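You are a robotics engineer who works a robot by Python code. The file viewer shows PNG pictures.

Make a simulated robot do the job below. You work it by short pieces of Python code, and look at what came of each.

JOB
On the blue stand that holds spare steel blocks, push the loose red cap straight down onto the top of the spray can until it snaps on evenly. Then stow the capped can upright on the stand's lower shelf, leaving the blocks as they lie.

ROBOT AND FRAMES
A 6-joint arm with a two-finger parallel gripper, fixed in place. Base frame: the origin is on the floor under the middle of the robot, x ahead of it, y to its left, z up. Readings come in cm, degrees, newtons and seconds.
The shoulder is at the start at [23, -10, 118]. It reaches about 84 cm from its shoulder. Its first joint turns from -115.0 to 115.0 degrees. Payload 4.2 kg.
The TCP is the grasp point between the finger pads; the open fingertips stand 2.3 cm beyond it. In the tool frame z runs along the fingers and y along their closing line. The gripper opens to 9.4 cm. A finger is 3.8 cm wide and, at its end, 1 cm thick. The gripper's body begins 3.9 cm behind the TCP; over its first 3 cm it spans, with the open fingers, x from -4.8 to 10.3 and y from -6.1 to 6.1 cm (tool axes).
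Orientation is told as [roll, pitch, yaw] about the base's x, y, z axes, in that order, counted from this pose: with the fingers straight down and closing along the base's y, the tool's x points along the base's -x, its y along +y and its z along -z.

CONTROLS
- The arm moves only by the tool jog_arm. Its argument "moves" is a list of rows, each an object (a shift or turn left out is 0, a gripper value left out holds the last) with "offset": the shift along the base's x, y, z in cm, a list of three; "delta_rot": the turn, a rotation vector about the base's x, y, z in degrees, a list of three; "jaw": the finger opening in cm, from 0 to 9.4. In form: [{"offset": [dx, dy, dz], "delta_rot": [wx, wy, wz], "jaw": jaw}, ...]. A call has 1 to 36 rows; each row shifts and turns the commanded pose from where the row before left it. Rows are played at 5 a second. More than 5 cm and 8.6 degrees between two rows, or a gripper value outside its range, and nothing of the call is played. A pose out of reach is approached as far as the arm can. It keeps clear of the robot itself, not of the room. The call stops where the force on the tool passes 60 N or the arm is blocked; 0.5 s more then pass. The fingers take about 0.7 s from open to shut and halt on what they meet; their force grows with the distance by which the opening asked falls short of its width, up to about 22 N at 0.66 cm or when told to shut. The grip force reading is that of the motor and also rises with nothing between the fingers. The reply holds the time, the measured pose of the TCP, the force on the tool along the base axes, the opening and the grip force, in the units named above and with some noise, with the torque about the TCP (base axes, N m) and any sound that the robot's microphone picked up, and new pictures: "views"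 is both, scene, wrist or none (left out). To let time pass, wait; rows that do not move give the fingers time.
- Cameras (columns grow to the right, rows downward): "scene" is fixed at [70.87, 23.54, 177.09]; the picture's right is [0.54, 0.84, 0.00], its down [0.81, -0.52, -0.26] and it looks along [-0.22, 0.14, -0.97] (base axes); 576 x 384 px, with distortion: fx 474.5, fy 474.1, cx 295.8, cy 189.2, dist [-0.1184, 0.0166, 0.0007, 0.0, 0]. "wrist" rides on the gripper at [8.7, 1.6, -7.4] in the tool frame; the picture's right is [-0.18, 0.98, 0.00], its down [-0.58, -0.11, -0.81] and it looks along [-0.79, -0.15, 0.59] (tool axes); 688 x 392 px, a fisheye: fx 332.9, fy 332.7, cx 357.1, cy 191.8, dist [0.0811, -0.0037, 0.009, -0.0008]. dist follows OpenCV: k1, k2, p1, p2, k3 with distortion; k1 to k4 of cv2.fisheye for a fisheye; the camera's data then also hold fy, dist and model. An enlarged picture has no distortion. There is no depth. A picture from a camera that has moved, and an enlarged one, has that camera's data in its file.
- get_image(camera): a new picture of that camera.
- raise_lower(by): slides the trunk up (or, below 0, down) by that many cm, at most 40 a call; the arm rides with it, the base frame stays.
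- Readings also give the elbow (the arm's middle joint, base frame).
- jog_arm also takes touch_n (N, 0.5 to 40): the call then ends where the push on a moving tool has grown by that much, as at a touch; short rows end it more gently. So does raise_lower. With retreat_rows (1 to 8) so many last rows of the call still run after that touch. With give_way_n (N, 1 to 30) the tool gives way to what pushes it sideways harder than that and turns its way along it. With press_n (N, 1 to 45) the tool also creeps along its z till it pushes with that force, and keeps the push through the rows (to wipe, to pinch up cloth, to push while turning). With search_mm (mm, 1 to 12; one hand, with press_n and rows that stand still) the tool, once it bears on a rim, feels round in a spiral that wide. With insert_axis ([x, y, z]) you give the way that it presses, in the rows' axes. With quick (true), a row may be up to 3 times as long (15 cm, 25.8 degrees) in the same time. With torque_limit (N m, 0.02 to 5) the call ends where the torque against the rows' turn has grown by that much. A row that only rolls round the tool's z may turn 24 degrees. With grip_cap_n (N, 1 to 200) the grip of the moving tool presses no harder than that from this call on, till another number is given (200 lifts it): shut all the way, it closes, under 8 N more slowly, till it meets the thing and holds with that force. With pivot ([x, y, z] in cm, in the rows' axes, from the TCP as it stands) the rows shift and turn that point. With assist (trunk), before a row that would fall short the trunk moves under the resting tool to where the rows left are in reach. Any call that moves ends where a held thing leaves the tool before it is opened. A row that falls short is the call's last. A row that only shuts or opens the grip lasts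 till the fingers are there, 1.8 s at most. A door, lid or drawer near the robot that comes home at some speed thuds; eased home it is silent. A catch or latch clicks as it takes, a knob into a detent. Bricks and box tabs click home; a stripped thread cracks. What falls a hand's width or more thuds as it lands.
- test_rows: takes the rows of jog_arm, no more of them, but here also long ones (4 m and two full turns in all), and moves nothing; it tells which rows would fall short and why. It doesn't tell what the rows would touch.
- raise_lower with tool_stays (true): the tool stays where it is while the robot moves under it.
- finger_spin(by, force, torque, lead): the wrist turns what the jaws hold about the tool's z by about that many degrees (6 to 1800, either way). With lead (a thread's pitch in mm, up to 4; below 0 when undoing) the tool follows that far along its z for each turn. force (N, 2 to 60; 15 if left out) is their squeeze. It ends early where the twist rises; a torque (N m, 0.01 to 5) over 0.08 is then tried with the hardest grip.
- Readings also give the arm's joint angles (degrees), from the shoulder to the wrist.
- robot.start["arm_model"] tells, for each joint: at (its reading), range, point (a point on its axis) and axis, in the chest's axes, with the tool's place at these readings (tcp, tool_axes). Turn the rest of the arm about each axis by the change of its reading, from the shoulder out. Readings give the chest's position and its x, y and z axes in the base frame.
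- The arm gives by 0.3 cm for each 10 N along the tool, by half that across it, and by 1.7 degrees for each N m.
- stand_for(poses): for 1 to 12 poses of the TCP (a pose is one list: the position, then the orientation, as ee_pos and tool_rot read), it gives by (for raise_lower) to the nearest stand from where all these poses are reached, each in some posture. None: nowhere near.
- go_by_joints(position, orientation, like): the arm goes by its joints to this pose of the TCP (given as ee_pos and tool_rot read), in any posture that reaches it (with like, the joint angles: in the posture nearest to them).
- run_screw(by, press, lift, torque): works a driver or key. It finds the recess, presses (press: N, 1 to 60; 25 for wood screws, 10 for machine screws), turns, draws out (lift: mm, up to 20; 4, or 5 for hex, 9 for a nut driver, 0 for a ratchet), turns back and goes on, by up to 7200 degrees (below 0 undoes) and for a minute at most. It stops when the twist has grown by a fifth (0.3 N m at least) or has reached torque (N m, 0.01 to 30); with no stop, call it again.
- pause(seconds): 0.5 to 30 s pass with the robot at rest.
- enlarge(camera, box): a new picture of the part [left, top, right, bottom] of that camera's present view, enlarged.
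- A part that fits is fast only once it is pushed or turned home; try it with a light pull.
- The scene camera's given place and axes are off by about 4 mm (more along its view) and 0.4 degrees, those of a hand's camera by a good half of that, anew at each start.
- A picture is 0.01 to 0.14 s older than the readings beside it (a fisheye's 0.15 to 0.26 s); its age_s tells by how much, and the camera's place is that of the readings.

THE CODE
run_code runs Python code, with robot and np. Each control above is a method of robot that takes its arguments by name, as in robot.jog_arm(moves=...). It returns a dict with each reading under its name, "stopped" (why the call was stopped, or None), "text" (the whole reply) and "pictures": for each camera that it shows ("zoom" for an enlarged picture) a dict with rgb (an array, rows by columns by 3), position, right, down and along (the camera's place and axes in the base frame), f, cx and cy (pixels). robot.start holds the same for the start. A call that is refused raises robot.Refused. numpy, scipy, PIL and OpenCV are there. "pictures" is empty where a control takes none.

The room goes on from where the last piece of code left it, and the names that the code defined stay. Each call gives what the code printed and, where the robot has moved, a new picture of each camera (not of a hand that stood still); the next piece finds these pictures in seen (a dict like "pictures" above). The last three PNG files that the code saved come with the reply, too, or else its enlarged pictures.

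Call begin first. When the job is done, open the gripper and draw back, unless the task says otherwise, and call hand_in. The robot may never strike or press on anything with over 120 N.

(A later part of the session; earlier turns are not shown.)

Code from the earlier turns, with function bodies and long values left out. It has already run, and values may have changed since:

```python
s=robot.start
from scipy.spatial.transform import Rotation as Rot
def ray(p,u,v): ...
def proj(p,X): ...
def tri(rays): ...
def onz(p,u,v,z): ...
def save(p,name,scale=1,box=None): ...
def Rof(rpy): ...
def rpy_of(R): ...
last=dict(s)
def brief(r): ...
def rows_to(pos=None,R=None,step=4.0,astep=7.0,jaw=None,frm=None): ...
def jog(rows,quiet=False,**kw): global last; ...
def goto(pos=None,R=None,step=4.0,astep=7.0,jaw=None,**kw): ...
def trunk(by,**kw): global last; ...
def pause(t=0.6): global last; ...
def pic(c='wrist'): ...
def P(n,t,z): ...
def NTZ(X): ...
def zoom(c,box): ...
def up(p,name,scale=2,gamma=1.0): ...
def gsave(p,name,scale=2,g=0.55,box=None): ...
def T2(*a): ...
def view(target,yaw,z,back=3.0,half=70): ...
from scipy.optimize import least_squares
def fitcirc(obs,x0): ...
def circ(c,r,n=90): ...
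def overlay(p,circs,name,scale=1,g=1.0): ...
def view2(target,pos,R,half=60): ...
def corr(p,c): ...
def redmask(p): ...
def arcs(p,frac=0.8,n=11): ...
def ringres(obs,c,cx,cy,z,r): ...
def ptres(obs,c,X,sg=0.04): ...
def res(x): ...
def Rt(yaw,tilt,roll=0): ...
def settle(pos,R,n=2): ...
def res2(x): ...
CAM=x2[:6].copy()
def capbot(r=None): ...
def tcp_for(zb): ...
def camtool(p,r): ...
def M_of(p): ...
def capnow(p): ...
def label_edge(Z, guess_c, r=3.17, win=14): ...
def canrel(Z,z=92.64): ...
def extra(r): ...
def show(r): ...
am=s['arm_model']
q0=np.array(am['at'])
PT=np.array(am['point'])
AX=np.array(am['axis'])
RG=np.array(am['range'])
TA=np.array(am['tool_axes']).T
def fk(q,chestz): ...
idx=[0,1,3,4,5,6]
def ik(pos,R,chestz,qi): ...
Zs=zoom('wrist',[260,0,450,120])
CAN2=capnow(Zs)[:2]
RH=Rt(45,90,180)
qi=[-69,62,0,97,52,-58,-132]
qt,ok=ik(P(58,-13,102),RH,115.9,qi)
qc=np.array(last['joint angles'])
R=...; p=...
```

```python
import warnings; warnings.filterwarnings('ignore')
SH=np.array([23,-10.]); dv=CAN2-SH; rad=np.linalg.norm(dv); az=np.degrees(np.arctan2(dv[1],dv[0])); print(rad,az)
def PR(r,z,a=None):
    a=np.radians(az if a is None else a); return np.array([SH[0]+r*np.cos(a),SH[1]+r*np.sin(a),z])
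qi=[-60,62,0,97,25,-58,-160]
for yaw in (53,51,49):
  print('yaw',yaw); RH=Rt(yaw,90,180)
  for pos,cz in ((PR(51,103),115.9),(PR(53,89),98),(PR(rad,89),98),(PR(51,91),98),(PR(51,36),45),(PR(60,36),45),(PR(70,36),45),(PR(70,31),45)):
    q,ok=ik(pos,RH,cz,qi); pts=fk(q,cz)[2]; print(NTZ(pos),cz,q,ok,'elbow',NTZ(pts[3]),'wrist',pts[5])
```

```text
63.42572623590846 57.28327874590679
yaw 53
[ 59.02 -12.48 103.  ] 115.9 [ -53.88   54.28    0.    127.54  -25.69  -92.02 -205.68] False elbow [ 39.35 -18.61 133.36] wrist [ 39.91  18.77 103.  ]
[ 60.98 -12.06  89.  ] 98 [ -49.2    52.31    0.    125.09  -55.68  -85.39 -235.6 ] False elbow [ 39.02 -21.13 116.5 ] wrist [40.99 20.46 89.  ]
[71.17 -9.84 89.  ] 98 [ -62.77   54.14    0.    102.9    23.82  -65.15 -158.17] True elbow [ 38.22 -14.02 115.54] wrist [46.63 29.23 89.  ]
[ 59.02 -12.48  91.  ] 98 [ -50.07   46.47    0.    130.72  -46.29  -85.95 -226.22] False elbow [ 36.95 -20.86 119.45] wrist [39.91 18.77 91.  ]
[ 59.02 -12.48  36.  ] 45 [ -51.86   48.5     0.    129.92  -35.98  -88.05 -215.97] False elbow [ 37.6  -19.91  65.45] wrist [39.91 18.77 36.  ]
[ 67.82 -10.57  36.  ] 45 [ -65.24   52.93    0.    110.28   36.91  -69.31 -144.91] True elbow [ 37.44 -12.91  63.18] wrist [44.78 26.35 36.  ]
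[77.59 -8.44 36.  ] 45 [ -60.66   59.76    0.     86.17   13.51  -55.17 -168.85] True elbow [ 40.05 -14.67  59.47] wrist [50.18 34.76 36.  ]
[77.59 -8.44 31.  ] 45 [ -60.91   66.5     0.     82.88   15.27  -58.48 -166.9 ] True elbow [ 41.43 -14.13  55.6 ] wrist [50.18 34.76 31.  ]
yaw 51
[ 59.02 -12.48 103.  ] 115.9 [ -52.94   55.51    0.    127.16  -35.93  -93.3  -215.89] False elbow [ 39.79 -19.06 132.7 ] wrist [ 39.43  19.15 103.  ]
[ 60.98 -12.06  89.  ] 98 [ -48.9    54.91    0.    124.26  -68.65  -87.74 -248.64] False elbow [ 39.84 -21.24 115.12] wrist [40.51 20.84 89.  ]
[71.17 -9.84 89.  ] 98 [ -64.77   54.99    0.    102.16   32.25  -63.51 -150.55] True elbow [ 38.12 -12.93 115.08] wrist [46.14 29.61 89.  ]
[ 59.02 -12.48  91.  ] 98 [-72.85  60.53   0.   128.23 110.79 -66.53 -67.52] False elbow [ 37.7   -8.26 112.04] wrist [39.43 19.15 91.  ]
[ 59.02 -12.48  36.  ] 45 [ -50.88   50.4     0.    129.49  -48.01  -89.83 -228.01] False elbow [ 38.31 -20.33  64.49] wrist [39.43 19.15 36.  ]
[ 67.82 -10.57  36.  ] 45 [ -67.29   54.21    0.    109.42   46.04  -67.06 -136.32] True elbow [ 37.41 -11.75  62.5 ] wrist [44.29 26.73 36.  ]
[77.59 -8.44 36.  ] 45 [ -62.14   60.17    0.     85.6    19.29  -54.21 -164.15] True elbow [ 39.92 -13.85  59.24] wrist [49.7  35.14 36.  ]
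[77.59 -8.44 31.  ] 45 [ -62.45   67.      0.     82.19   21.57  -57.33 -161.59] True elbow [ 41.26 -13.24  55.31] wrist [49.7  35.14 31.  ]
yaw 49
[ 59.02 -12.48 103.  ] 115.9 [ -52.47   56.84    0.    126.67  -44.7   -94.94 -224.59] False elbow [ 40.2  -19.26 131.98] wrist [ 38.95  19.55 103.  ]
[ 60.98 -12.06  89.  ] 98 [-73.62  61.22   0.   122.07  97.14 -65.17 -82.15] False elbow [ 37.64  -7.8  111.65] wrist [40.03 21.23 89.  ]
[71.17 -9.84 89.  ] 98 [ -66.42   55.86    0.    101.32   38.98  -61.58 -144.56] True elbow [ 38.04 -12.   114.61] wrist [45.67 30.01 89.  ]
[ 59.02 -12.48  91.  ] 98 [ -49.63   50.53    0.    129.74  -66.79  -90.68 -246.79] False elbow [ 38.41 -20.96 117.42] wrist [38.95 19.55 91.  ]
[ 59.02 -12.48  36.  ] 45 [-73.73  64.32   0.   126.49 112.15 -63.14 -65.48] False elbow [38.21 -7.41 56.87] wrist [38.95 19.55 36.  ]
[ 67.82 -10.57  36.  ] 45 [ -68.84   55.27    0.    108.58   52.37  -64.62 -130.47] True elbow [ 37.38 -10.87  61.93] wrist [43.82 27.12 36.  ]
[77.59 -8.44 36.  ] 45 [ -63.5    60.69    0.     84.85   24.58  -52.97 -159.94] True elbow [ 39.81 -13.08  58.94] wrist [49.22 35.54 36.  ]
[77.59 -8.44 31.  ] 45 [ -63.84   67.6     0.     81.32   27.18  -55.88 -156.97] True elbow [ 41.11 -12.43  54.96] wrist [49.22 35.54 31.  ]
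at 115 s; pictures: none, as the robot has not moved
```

```python
qi=[-62,40,0,100,25,-58,-160]
for yaw in (50,48):
  print('yaw',yaw); RH=Rt(yaw,90,180)
  for pos,cz in ((PR(52,103),88),(PR(52,89),74),(PR(rad,89),74),(PR(rad,91),74),(PR(51,91),74),(PR(51,59),42),(PR(60,55),42),(PR(66,45),42),(PR(70,36),42),(PR(70,31),42),(PR(62,31),42),(PR(61,36),42),(PR(58,50),42)):
    q,ok=ik(pos,RH,cz,qi); pts=fk(q,cz)[2]; print(NTZ(pos),cz,q,ok,'elbow',NTZ(pts[3]),'wrist',pts[5])
RH=Rt(50,90,180)
q,ok=ik(P(56,-14,104),Rof([0,0,45]),90,last['joint angles']); print(q,ok)
qt,ok=ik(PR(52,103),RH,90,qi); print(qt,ok)
for a in np.linspace(0,1,9):
    p,R,pts=fk(q+(qt-q)*a,90); print(NTZ(p),'cam',NTZ(p+R@[10.3,1.6,-7.4]))
```

```text
yaw 50
[ 60.   -12.27 103.  ] 88 [ -65.59   10.65    0.    123.71   21.32  -42.33 -165.28] True elbow [ 18.6  -19.79 121.71] wrist [ 39.73  20.19 103.  ]
[ 60.   -12.27  89.  ] 74 [ -65.59   10.65    0.    123.71   21.32  -42.33 -165.28] True elbow [ 18.6  -19.79 107.71] wrist [39.73 20.19 89.  ]
[71.17 -9.84 89.  ] 74 [ -62.58   26.14    0.     99.19   15.29  -34.36 -171.23] True elbow [ 27.   -17.68 103.8 ] wrist [45.9 29.8 89. ]
[71.17 -9.84 91.  ] 74 [ -62.47   24.62    0.     97.53   14.64  -31.31 -172.27] False elbow [ 26.26 -17.95 104.28] wrist [45.9 29.8 91. ]
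[ 59.02 -12.48  91.  ] 74 [ -65.62    7.12    0.    123.84   20.32  -39.15 -166.84] True elbow [ 16.64 -20.52 108.26] wrist [39.19 19.35 91.  ]
[ 59.02 -12.48  59.  ] 42 [ -65.62    7.12    0.    123.84   20.32  -39.15 -166.84] True elbow [ 16.64 -20.52  76.26] wrist [39.19 19.35 59.  ]
[ 67.82 -10.57  55.  ] 42 [ -63.42   23.24    0.    108.56   17.75  -40.41 -168.27] True elbow [ 25.46 -17.9   72.71] wrist [44.05 26.92 55.  ]
[73.68 -9.29 45.  ] 42 [ -62.92   41.25    0.     98.29   19.47  -47.86 -165.31] True elbow [ 33.74 -15.38  65.9 ] wrist [47.29 31.97 45.  ]
[77.59 -8.44 36.  ] 42 [ -62.63   56.54    0.     86.61   20.49  -51.34 -163.73] True elbow [ 38.92 -13.88  58.24] wrist [49.46 35.34 36.  ]
[77.59 -8.44 31.  ] 42 [ -62.97   63.11    0.     84.04   23.01  -54.95 -160.83] True elbow [ 40.43 -13.19  54.57] wrist [49.46 35.34 31.  ]
[ 69.77 -10.14  31.  ] 42 [ -67.02   58.34    0.    103.42   44.38  -65.25 -138.37] True elbow [ 38.56 -11.44  57.26] wrist [45.13 28.6  31.  ]
[ 68.8  -10.36  36.  ] 42 [ -66.5    49.56    0.    108.72   38.67  -62.97 -144.51] True elbow [ 36.16 -12.7   61.91] wrist [44.59 27.76 36.  ]
[ 65.86 -11.    50.  ] 42 [ -64.66   26.37    0.    115.65   23.03  -49.69 -162.04] True elbow [ 26.9  -17.    71.72] wrist [42.97 25.24 50.  ]
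yaw 48
[ 60.   -12.27 103.  ] 88 [ -67.63   11.24    0.    123.33   26.6   -41.38 -161.68] True elbow [ 18.79 -19.32 121.6 ] wrist [ 39.26  20.6  103.  ]
[ 60.   -12.27  89.  ] 74 [ -67.63   11.24    0.    123.33   26.6   -41.38 -161.68] True elbow [ 18.79 -19.32 107.6 ] wrist [39.26 20.6  89.  ]
[71.17 -9.84 89.  ] 74 [ -63.95   26.53    0.     98.71   19.29  -33.7  -169.01] True elbow [ 27.06 -17.19 103.67] wrist [45.44 30.21 89.  ]
[71.17 -9.84 91.  ] 74 [ -63.83   25.01    0.     97.06   18.5   -30.71 -170.3 ] True elbow [ 26.32 -17.48 104.16] wrist [45.44 30.21 91.  ]
[ 59.02 -12.48  91.  ] 74 [ -67.7     7.69    0.    123.48   25.44  -38.29 -163.57] True elbow [ 16.84 -20.12 108.18] wrist [38.72 19.76 91.  ]
[ 59.02 -12.48  59.  ] 42 [ -67.7     7.69    0.    123.48   25.44  -38.29 -163.57] True elbow [ 16.84 -20.12  76.18] wrist [38.72 19.76 59.  ]
[ 67.82 -10.57  55.  ] 42 [ -64.99   23.69    0.    108.1    22.29  -39.59 -165.36] True elbow [ 25.54 -17.38  72.57] wrist [43.59 27.33 55.  ]
[73.68 -9.29 45.  ] 42 [ -64.32   41.74    0.     97.7    24.24  -46.8  -161.83] True elbow [ 33.73 -14.72  65.68] wrist [46.83 32.38 45.  ]
[77.59 -8.44 36.  ] 42 [ -63.93   57.06    0.     85.86   25.33  -50.1  -160.04] True elbow [ 38.83 -13.16  57.96] wrist [48.99 35.74 36.  ]
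[77.59 -8.44 31.  ] 42 [ -64.29   63.7     0.     83.17   28.14  -53.5  -156.73] True elbow [ 40.31 -12.43  54.23] wrist [48.99 35.74 31.  ]
[ 69.77 -10.14  31.  ] 42 [ -68.44   59.27    0.    102.52   50.02  -62.88 -133.29] True elbow [ 38.48 -10.62  56.74] wrist [44.67 29.01 31.  ]
[ 68.8  -10.36  36.  ] 42 [ -68.08   50.49    0.    107.93   44.83  -60.85 -139.04] True elbow [ 36.15 -11.83  61.44] wrist [44.13 28.17 36.  ]
[ 65.86 -11.    50.  ] 42 [ -66.42   26.98    0.    115.17   28.49  -48.51 -157.87] True elbow [ 26.99 -16.34  71.52] wrist [42.5  25.64 50.  ]
[-56.27  22.04   0.    73.5   -0.    84.46  11.27] True
[ -66.     13.02    0.    125.27   23.31  -45.86 -162.81] True
[ 56. -14. 104.] cam [ 45.7 -12.4 111.4]
[ 58.54 -13.14 101.73] cam [ 47.11 -15.33 107.02]
[ 60.72 -12.7  100.13] cam [ 49.77 -18.35 103.53]
[ 62.42 -12.61  99.19] cam [ 53.15 -21.02 101.8 ]
[ 63.51 -12.73  98.92] cam [ 56.39 -22.81 102.24]
[ 63.89 -12.9   99.28] cam [ 58.52 -23.19 104.63]
[ 63.47 -12.97 100.16] cam [ 58.77 -21.82 108.1 ]
[ 62.19 -12.78 101.46] cam [ 56.8  -18.75 111.4 ]
[ 60.   -12.27 103.  ] cam [ 52.77 -14.51 113.3 ]
at 115 s; pictures: none, as the robot has not moved
```

```python
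RH=Rt(47,90,180); o=rpy_of(RH); print(o,np.abs(Rof(o)-RH).max())
goto(P(54,-14,108),Rof([0,0,45]),quiet=True)
trunk(-20,tool_stays=True)
qt,ok=ik(PR(51,107),RH,last['chest position'][2],qi); print(qt,ok)
qc=np.array(last['joint angles'])
for a in np.linspace(0,1,5):
    p,R,pts=fk(qc+(qt-qc)*a,last['chest position'][2]); print(NTZ(p))
r=robot.go_by_joints(position=PR(51,107).tolist(),orientation=o.tolist(),like=qt.tolist()); last=r; brief(r)
```

```text
[133.  90.   0.] 2.7755575615628914e-16
t 118.7 pos [47.97, 28.17, 108.07] rot [0.1, -0.2, 44.9] F [-0.8, 0.2, 1.1] T [0.01, -0.01, 0.02] open 9.39 grip 0.0 
   q [-56.7, 18.4, 0.0, 82.7, -0.4, 78.8, 12.2] elbow [31.03, 2.16, 127.74] chest [23.03, 0.01, 96.13] stopped None
[ -70.3    15.95    0.    128.08   36.25  -48.01 -151.41] True
[ 53.9  -13.99 108.09]
[ 58.69 -13.07 103.75]
[ 61.64 -13.78 102.36]
[ 61.95 -14.19 103.83]
[ 59.02 -12.48 107.  ]
t 122.4 pos [50.69, 32.82, 106.97] rot [55.0, 89.7, -78.1] F [-0.5, -0.4, 0.2] T [-0.01, -0.02, -0.02] open 9.39 grip 0.1 
   q [-70.2, 15.8, 0.0, 128.0, 35.8, -47.8, -152.1] elbow [27.46, 2.28, 128.67] chest [23.03, 0.01, 96.13] stopped None
at 122 s; pictures: scene, wrist
```

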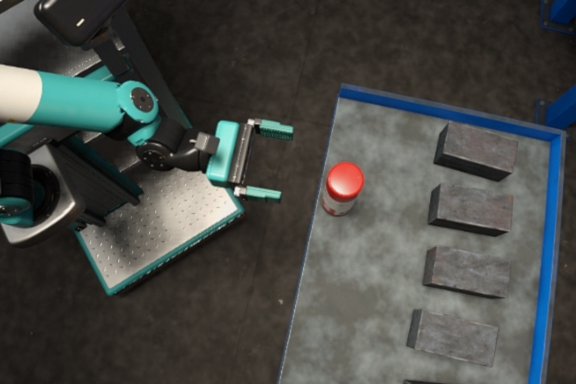

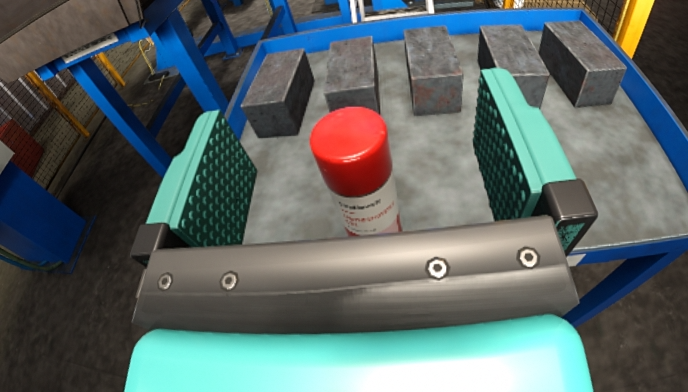

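```python
zt=RH[:,2]; G=np.array([*CAN2,89.0])-0.2*zt
goto(np.array([*(G-11*zt)[:2],107]),RH,quiet=True)
trunk(-18)
goto(G-9*zt,RH,step=1.5,quiet=True); pause(0.6)
print(Rof(last['tool_rot']))
W=pic(); overlay(corr(W,CAM),[((*CAN2,92.64),3.17),((*CAN2,97.3),3.1),((*CAN2,80.08),3.17)],'o.png',2)
ZSc=zoom('scene',[220,110,400,250])
```

```text
t 125.7 pos [49.6, 35.19, 89.15] rot [-125.2, 89.6, 101.8] F [-0.6, 0.2, -0.5] T [-0.03, -0.01, -0.01] open 9.39 grip 0.1 
   q [-73.7, 18.2, 0.0, 124.3, 39.7, -45.4, -149.2] elbow [27.18, 3.78, 109.98] chest [22.98, -0.02, 77.84] stopped None
t 127.1 pos [51.08, 36.73, 88.8] rot [64.6, 89.7, -68.2] F [-0.5, 0.3, 0.5] T [-0.02, -0.02, 0.02] open 9.39 grip 0.2 
   q [-71.4, 20.2, 0.0, 120.6, 35.6, -44.8, -153.5] elbow [28.02, 4.81, 109.33] chest [22.98, -0.02, 77.84] stopped None
   > mean force: [0.14, -0.24, -0.23]
[[-0.    0.73  0.68]
 [ 0.   -0.68  0.73]
 [ 1.    0.   -0.  ]]
at 127 s; pictures: scene, wrist, o.png
```

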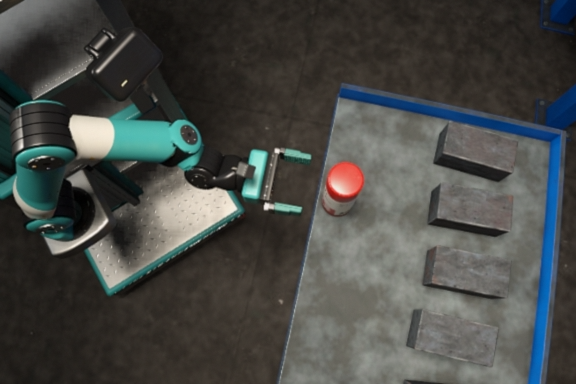

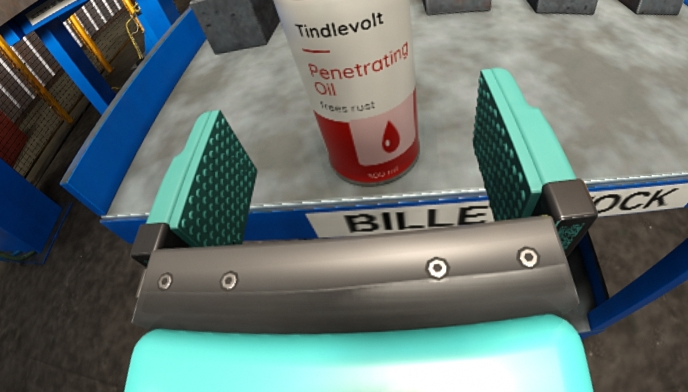

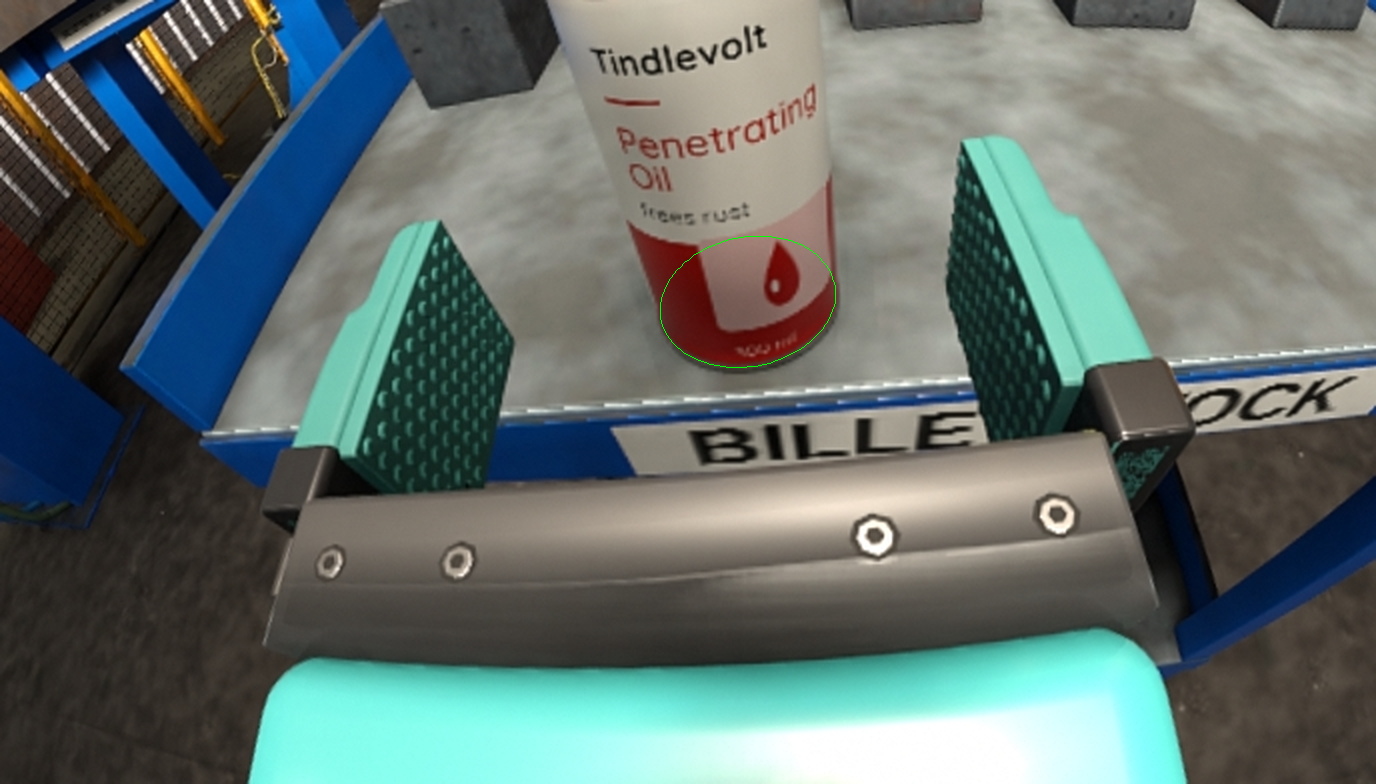

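```python
rows=rows_to(G,RH,step=1.0); print(robot.test_rows(moves=rows)['text'])
jog(rows,touch_n=2.5); pause(0.6)
W=pic(); overlay(corr(W,CAM),[((*CAN2,92.64),3.17),((*CAN2,97.3),3.1),((*CAN2,80.08),3.17)],'o.png',2)
print('can in tool',Rof(last['tool_rot']).T@(np.array([*CAN2,89])-np.array(last['ee_pos'])))
```

```text
every row is in reach
t 131.0 pos [56.93, 43.29, 88.91] rot [-127.1, 89.7, 100.0] F [0.7, -0.1, 0.7] T [-0.01, 0.02, 0.0] open 9.39 grip 0.1 
   q [-65.4, 29.9, 0.0, 101.8, 24.0, -39.3, -164.1] elbow [31.43, 8.66, 106.35] chest [22.98, -0.02, 77.84] stopped None
   > joints allow a turn about the tool's z of: [330.0, 0.0]
t 131.6 pos [56.92, 43.28, 88.92] rot [-128.0, 89.7, 99.0] F [0.1, -0.2, -0.2] T [0.0, 0.0, -0.02] open 9.39 grip 0.1 
   q [-65.4, 29.9, 0.0, 101.8, 24.0, -39.4, -164.0] elbow [31.43, 8.66, 106.35] chest [22.98, -0.02, 77.84] stopped None
   > mean force: [0.03, 0.54, -0.05]
can in tool [0.08 0.21 0.31]
at 132 s; pictures: scene, wrist, o.png
```

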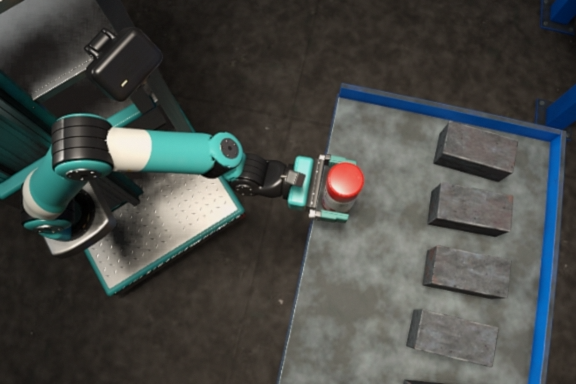

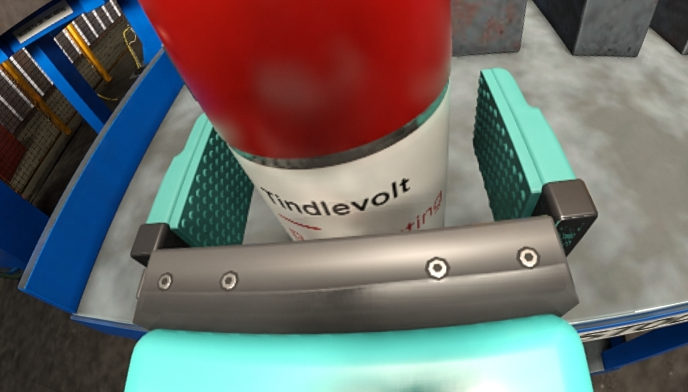

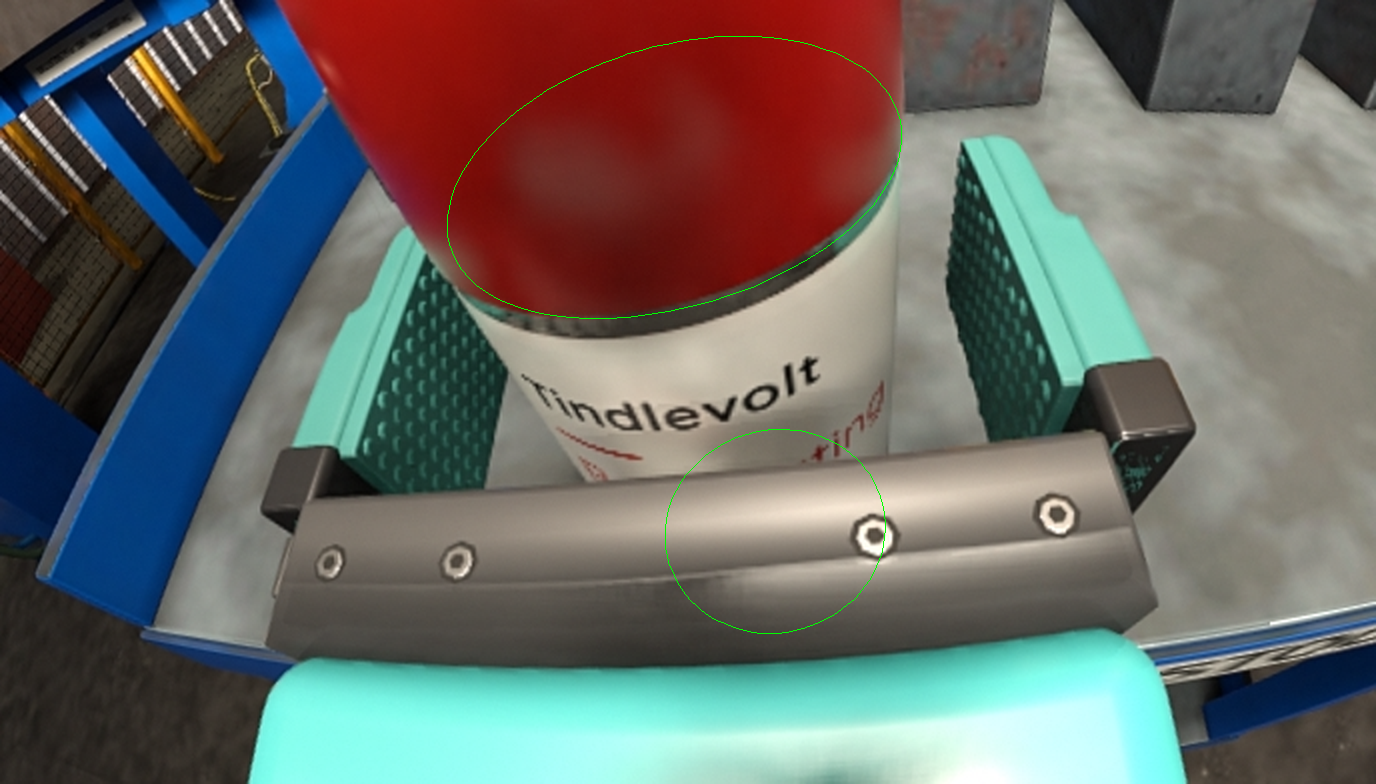

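```python
jog([{'jaw':8.2},{'jaw':7.2},{}],quiet=True)
jog([{'jaw':0}],grip_cap_n=7,quiet=True); show(last)
jog([{'jaw':0},{},{}],grip_cap_n=200,quiet=True); pause(0.6); gC=dict(last); WG=pic()
jog([{'offset':[0,0,0.7]}]*3,quiet=True); pause(0.8)
```

```text
[56.94, 43.27, 88.89] [-141.0, 89.8, 86.0] [0.4, -0.6, 0.1] [-0.01, -0.03, 0.0] 6.56 ['mean force: [-0.24, -0.39, 0.08]'] None
t 135.1 pos [56.93, 43.27, 88.89] rot [-142.8, 89.6, 84.3] F [-0.6, 0.2, 0.4] T [0.01, -0.02, -0.01] open 6.52 grip 21.2 
   q [-65.3, 29.9, 0.0, 101.8, 24.0, -39.4, -164.1] elbow [31.43, 8.66, 106.35] chest [22.98, -0.02, 77.84] stopped None
   > mean force: [0.25, 0.1, 0.66]
t 137.0 pos [57.0, 43.32, 91.14] rot [-138.8, 89.8, 88.2] F [-0.3, 0.1, -3.2] T [-0.03, -0.02, 0.02] open 6.52 grip 21.8 
   q [-65.1, 28.0, 0.0, 100.4, 22.7, -36.4, -166.0] elbow [31.45, 7.8, 107.24] chest [22.99, -0.02, 77.84] stopped None
   > mean force: [-0.34, -0.19, -2.85]
at 137 s; pictures: scene, wrist
```

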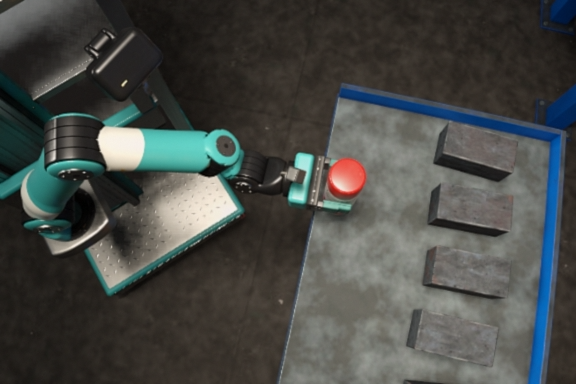

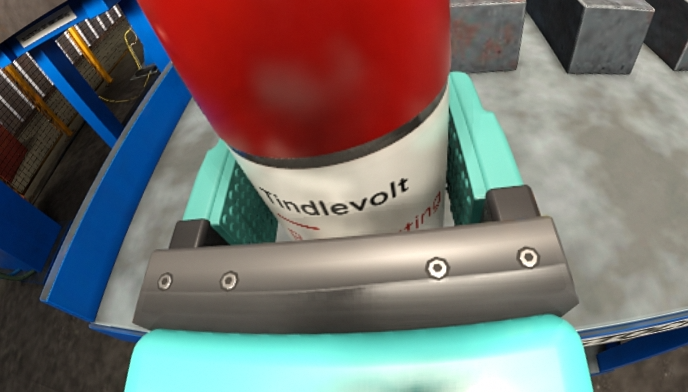

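```python
RHg=Rof(last['tool_rot'])
rows=rows_to(PR(51,91.1),None,step=1.5); print(robot.test_rows(moves=rows)['text'])
jog(rows); print(NTZ(last['ee_pos']))
trunk(-14,touch_n=6); pause(0.5)
```

```text
every row is in reach
t 139.1 pos [50.53, 32.68, 91.13] rot [-134.1, 89.8, 92.8] F [0.2, 0.2, -3.2] T [-0.02, 0.01, -0.01] open 6.52 grip 22.0 
   q [-69.7, 12.3, 0.0, 127.0, 32.7, -44.5, -155.7] elbow [26.95, 0.45, 111.37] chest [22.99, -0.02, 77.84] stopped None
   > joints allow a turn about the tool's z of: [320.0, -10.0]
[ 58.84 -12.62  91.13]
t 148.3 pos [50.47, 32.79, 77.14] rot [-141.2, 89.8, 85.8] F [0.2, -0.3, -2.8] T [-0.03, 0.02, 0.01] open 6.52 grip 22.1 
   q [-69.7, 12.5, 0.0, 127.1, 32.9, -44.8, -155.4] elbow [26.94, 0.57, 97.48] chest [22.99, -0.07, 64.07] stopped None
t 148.8 pos [50.48, 32.79, 77.14] rot [-138.2, 89.7, 88.9] F [0.3, -0.2, -3.4] T [0.0, 0.01, -0.01] open 6.52 grip 21.1 
   q [-69.7, 12.5, 0.0, 127.1, 32.9, -44.8, -155.4] elbow [26.94, 0.57, 97.48] chest [22.99, -0.07, 64.07] stopped None
   > mean force: [0.58, 0.13, -2.93]
at 149 s; pictures: scene, wrist
```

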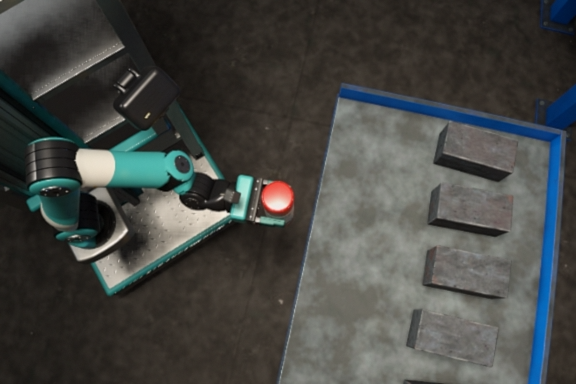

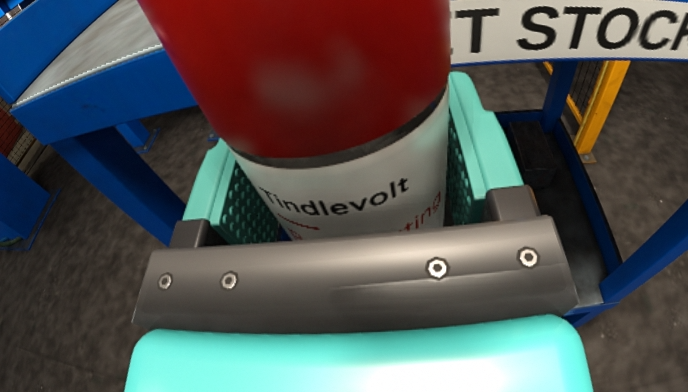

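```python
trunk(-21.5); pause(0.5)
def path(pts,step=2.5):
    rows=[];p=np.array(last['ee_pos'],float)
    for q in pts:
        d=np.array(q)-p; n=int(np.ceil(np.linalg.norm(d)/step)); rows+=[{'offset':(d/n).tolist()}]*n; p=np.array(q)
    return rows
rows=path([PR(58,50),PR(66,42),PR(71,35)]); print(len(rows),NTZ(PR(71,35)))
print(robot.test_rows(moves=rows+[{'offset':[0,0,-4.5]}])['text'])
```

```text
t 152.0 pos [50.48, 32.83, 55.76] rot [-136.9, 89.8, 90.1] F [0.6, 0.1, -3.2] T [-0.05, 0.01, 0.01] open 6.52 grip 21.9 
   q [-69.6, 12.3, 0.0, 126.9, 32.6, -44.5, -155.8] elbow [26.87, 0.46, 75.95] chest [23.03, 0.02, 42.51] stopped None
t 152.5 pos [50.47, 32.83, 55.73] rot [-137.6, 89.8, 89.3] F [0.1, -1.3, -2.9] T [-0.01, 0.01, 0.0] open 6.52 grip 22.2 
   q [-69.6, 12.3, 0.0, 126.9, 32.6, -44.5, -155.8] elbow [26.87, 0.46, 75.95] chest [23.03, 0.02, 42.5] stopped None
   > mean force: [-0.09, -0.06, -3.02]
13 [78.57 -8.23 35.  ]
every row is in reach
at 153 s; pictures: scene, wrist
```

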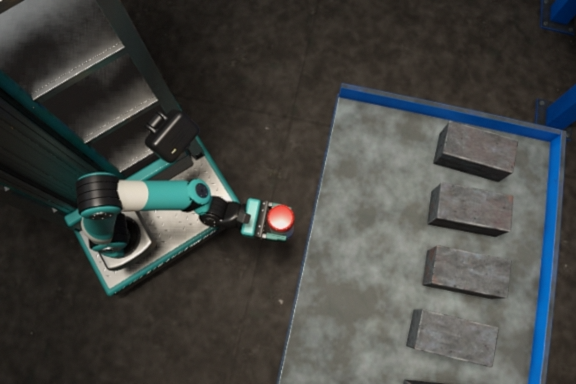

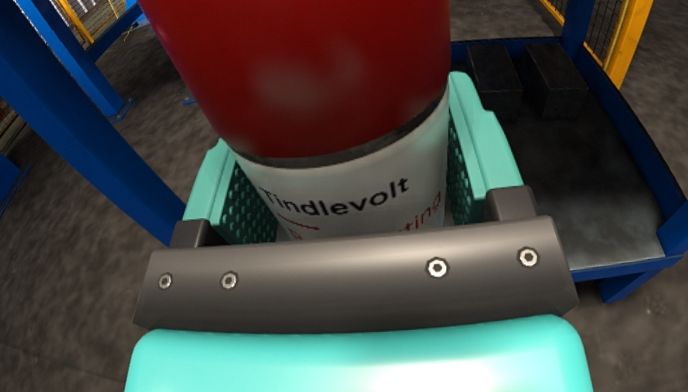

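```python
jog(path([PR(58,50),PR(66,42),PR(71,35)],1.5),touch_n=6); pause(0.6); print(NTZ(last['ee_pos']))
print(Rot.from_matrix(Rof(last['tool_rot'])@Rof(gC['tool_rot']).T).as_rotvec(degrees=True))
gsave(pic(),'w.png')
```

```text
t 164.5 pos [61.52, 49.61, 35.01] rot [-140.9, 89.8, 86.2] F [0.2, 0.0, -3.1] T [0.01, 0.01, 0.05] open 6.5 grip 21.5 
   q [-64.2, 60.3, 0.0, 82.1, 27.0, -49.4, -158.8] elbow [36.87, 19.12, 56.63] chest [23.03, 0.02, 42.5] stopped None
   > joints allow a turn about the tool's z of: [330.0, -10.0]
t 165.1 pos [61.51, 49.6, 35.03] rot [-137.3, 89.8, 89.8] F [0.7, -0.4, -2.8] T [-0.02, 0.03, 0.01] open 6.5 grip 21.6 
   q [-64.2, 60.2, 0.0, 82.2, 27.0, -49.4, -158.7] elbow [37.1, 18.6, 56.56] chest [23.03, 0.02, 42.5] stopped None
   > mean force: [-0.13, 0.08, -2.96]
[78.57 -8.42 35.03]
[-0.2   0.04  0.  ]
at 165 s; pictures: scene, wrist, w.png
```

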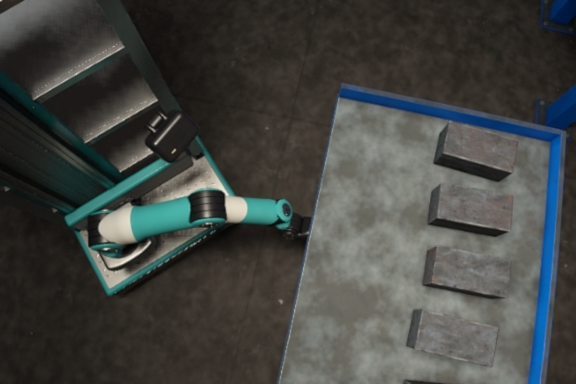

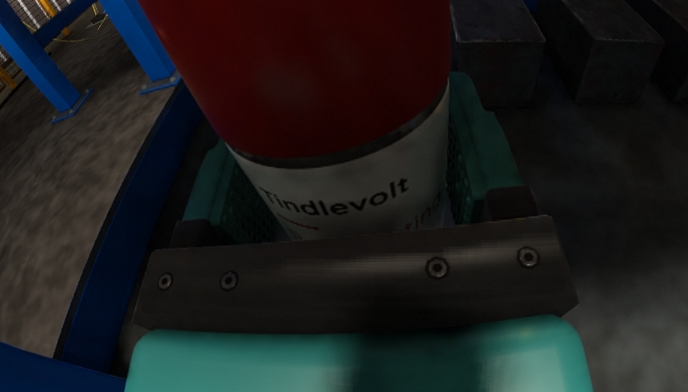

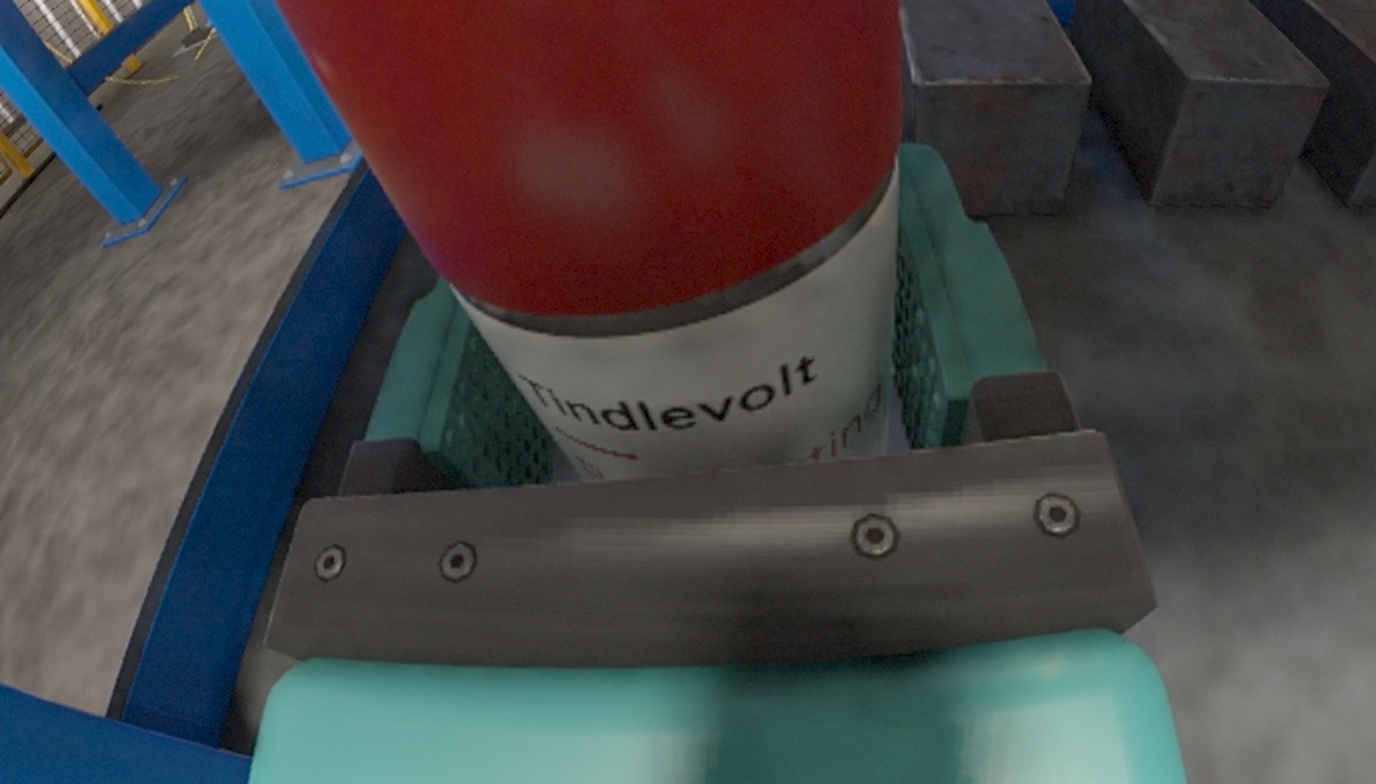

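```python
jog([{'offset':[0,0,-0.5]}]*5+[{'offset':[0,0,-0.15]}]*22,touch_n=3.5); pause(0.6)
def meanF(r):
    m=[l for l in extra(r) if l.startswith('mean')][0]; return np.array(eval(m.split(':')[1]))
for i in range(5):
    if meanF(last)[2]>-0.4: break
    r=jog([{'offset':[0,0,-0.06]},{},{},{}],quiet=True); show(r)
```

```text
t 169.1 pos [61.4, 49.53, 31.06] rot [-139.5, 89.7, 87.4] F [0.7, -0.1, -2.5] T [-0.02, -0.02, 0.0] open 6.5 grip 22.3 
   q [-64.5, 65.5, 0.0, 79.9, 29.2, -51.9, -156.2] elbow [37.21, 20.13, 53.69] chest [23.03, 0.02, 42.5] stopped stopped in row 17: the force on the tool changed by as much as was asked; the commanded pose now lies on the row's line, as far along as the tool got
   > joints allow a turn about the tool's z of: [320.0, -10.0]
   > stopped in row 17: the force on the tool changed by as much as was asked; the commanded pose now lies on the row's line, as far along as the tool got
t 169.7 pos [61.4, 49.53, 31.08] rot [-134.4, 89.8, 92.6] F [0.0, 0.1, -3.8] T [-0.01, 0.03, 0.03] open 6.5 grip 21.9 
   q [-64.5, 65.4, 0.0, 79.9, 29.1, -51.8, -156.2] elbow [37.21, 20.13, 53.69] chest [23.03, 0.02, 42.5] stopped None
   > mean force: [0.06, 0.19, -2.9]
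[61.4, 49.53, 31.05] [-152.4, 89.9, 74.7] [-0.5, -0.2, -1.4] [0.0, -0.03, -0.03] 6.5 ['mean force: [-0.23, -0.12, -1.75]'] None
[61.24, 49.56, 31.0] [-154.0, 89.8, 73.1] [1.0, -0.2, 3.1] [-0.03, 0.0, -0.01] 6.5 ['mean force: [0.91, 0.22, 2.62]'] None
at 171 s; pictures: scene, wrist
```

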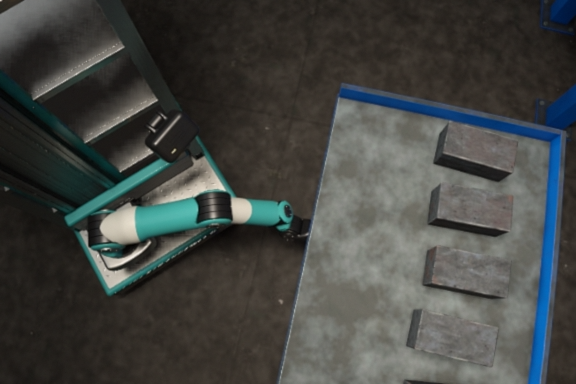

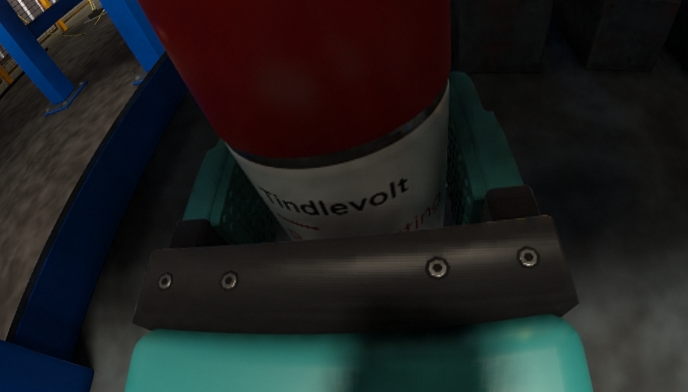

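```python
jog([{'offset':[0,0,0.03]},{},{}],quiet=True); show(last)
CAN3=np.array(last['ee_pos'])+0.3*zt
jog([{'jaw':6.9},{},{'jaw':7.6},{'jaw':8.5},{'jaw':9.4},{},{}],quiet=True); show(last)
rows=[{'offset':(-zt*1.0+np.array([0,0,0.5])).tolist()}]*8
print(robot.test_rows(moves=rows)['text'])
jog(rows,touch_n=4); pause(0.6)
gsave(pic(),'w.png')
```

```text
[61.24, 49.56, 31.0] [-155.0, 89.8, 71.9] [0.2, -0.2, 2.6] [-0.08, 0.0, 0.0] 6.5 ['mean force: [0.75, -0.41, 2.49]'] None
[61.24, 49.56, 30.95] [-153.1, 89.9, 74.1] [-0.3, 0.3, -1.0] [0.0, 0.01, 0.0] 9.41 ['mean force: [-0.04, -0.01, 0.09]'] None
every row is in reach
t 178.9 pos [55.9, 43.88, 34.9] rot [-142.2, 89.8, 84.8] F [0.4, -0.2, 0.0] T [-0.01, 0.02, 0.01] open 9.41 grip 0.1 
   q [-69.9, 54.8, 0.0, 101.4, 46.6, -57.6, -138.2] elbow [33.5, 18.78, 59.56] chest [23.03, 0.02, 42.5] stopped None
   > joints allow a turn about the tool's z of: [310.0, -30.0]
t 179.5 pos [55.92, 43.89, 34.88] rot [-152.0, 89.8, 74.9] F [0.0, -0.4, 0.5] T [-0.04, 0.0, -0.03] open 9.41 grip 0.0 
   q [-69.9, 54.9, 0.0, 101.3, 46.6, -57.6, -138.2] elbow [33.49, 18.77, 59.69] chest [23.03, 0.02, 42.5] stopped None
   > mean force: [-0.14, -0.18, -0.06]
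at 180 s; pictures: scene, wrist, w.png
```

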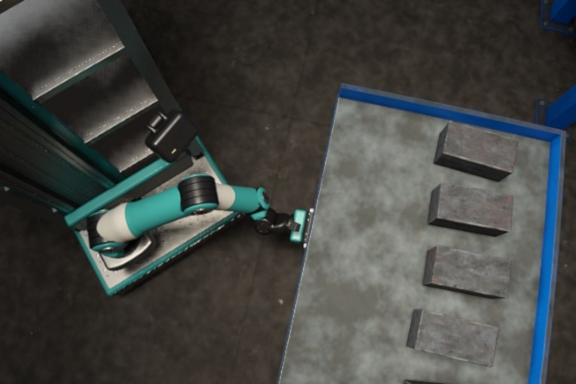

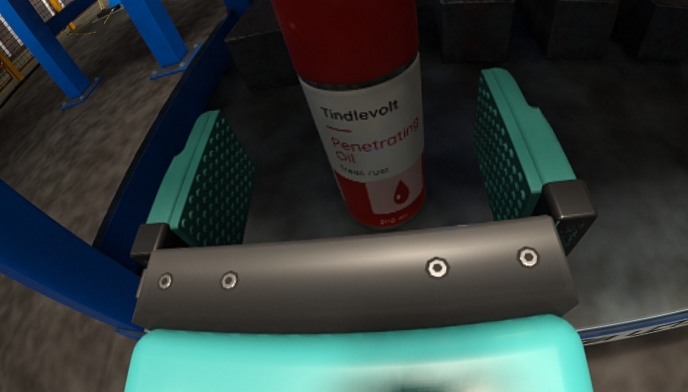

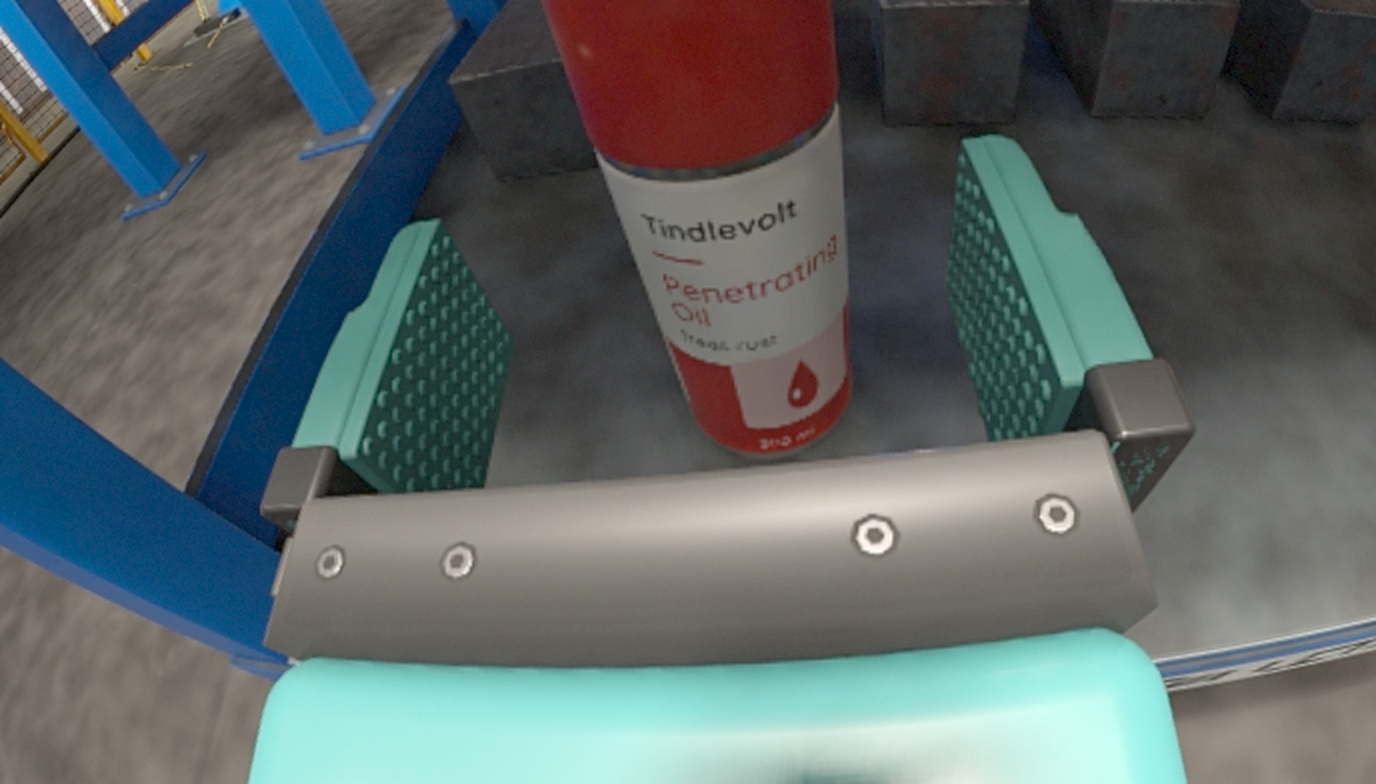

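```python
rows=path([PR(58,42),PR(52,48)],2.0); print(robot.test_rows(moves=rows)['text'])
jog(rows,touch_n=6); pause(2.0); print(NTZ(last['ee_pos']))
W=pic()
overlay(corr(W,CAM),[((*CAN3[:2],22.15),3.25),((*CAN3[:2],22.15+17.25),3.1)],'o.png',2,0.55)
Z=zoom('wrist',[270,20,480,240]); gsave(Z,'z.png',1.3)
```

```text
every row is in reach
t 186.9 pos [51.1, 33.68, 48.04] rot [-144.5, 89.8, 82.5] F [0.4, -0.4, -0.7] T [-0.02, 0.03, -0.01] open 9.41 grip 0.1 
   q [-71.6, 26.1, 0.0, 128.5, 47.1, -55.3, -138.4] elbow [28.85, 7.72, 72.23] chest [23.03, 0.02, 42.5] stopped None
   > joints allow a turn about the tool's z of: [310.0, -30.0]
t 188.9 pos [51.11, 33.69, 48.04] rot [-152.0, 89.8, 75.0] F [-0.4, 0.2, 0.4] T [0.01, 0.0, 0.01] open 9.41 grip 0.0 
   q [-71.6, 26.1, 0.0, 128.5, 47.1, -55.4, -138.4] elbow [28.85, 7.72, 72.23] chest [23.03, 0.02, 42.5] stopped None
   > mean force: [0.05, -0.03, -0.02]
[ 59.96 -12.32  48.04]
at 189 s; pictures: scene, wrist, o.png, z.png
```

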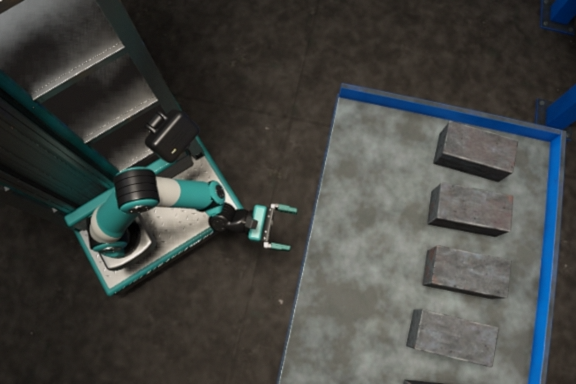

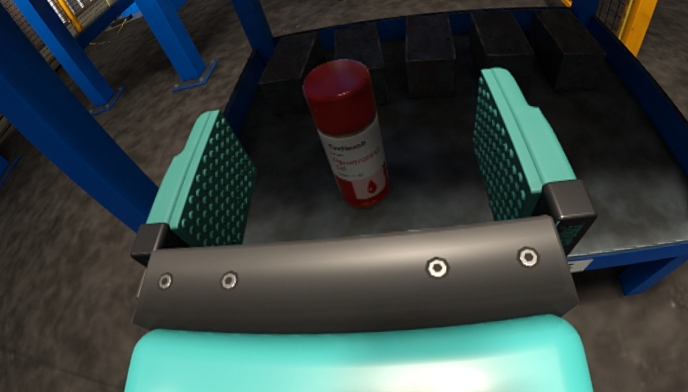

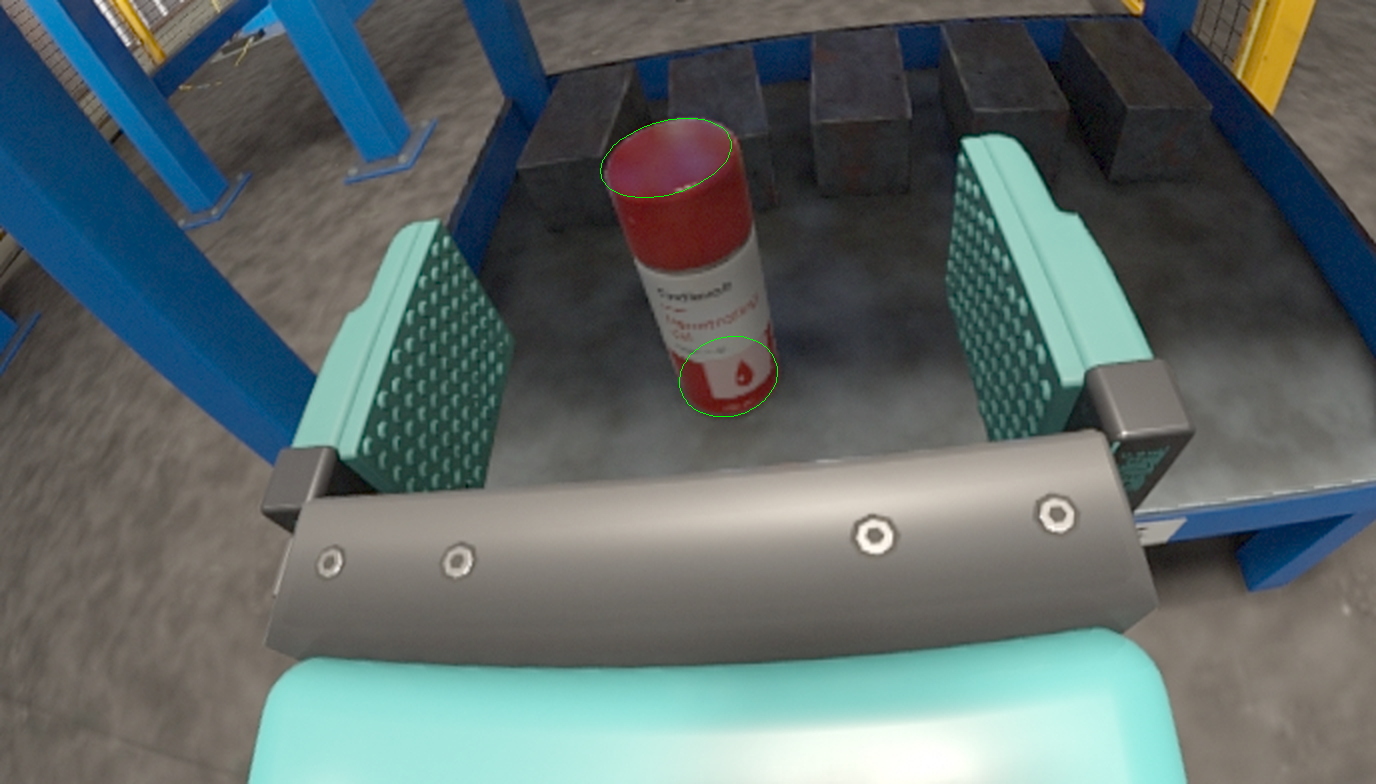

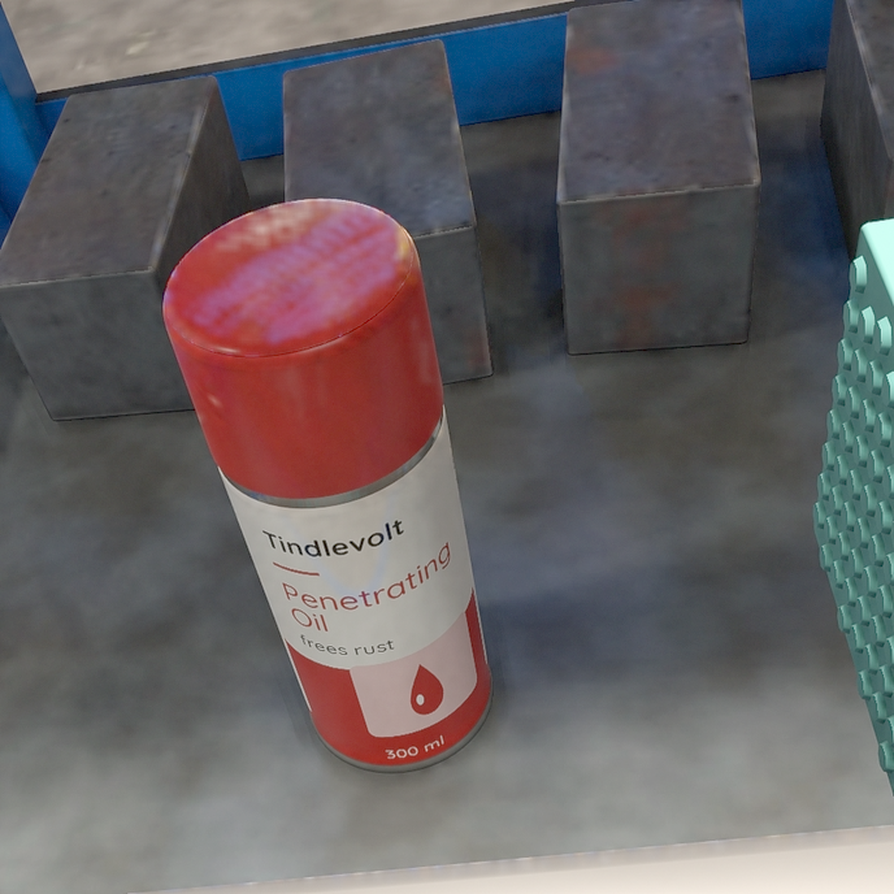

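Request:
hand_in()

```text
Handed in.
```

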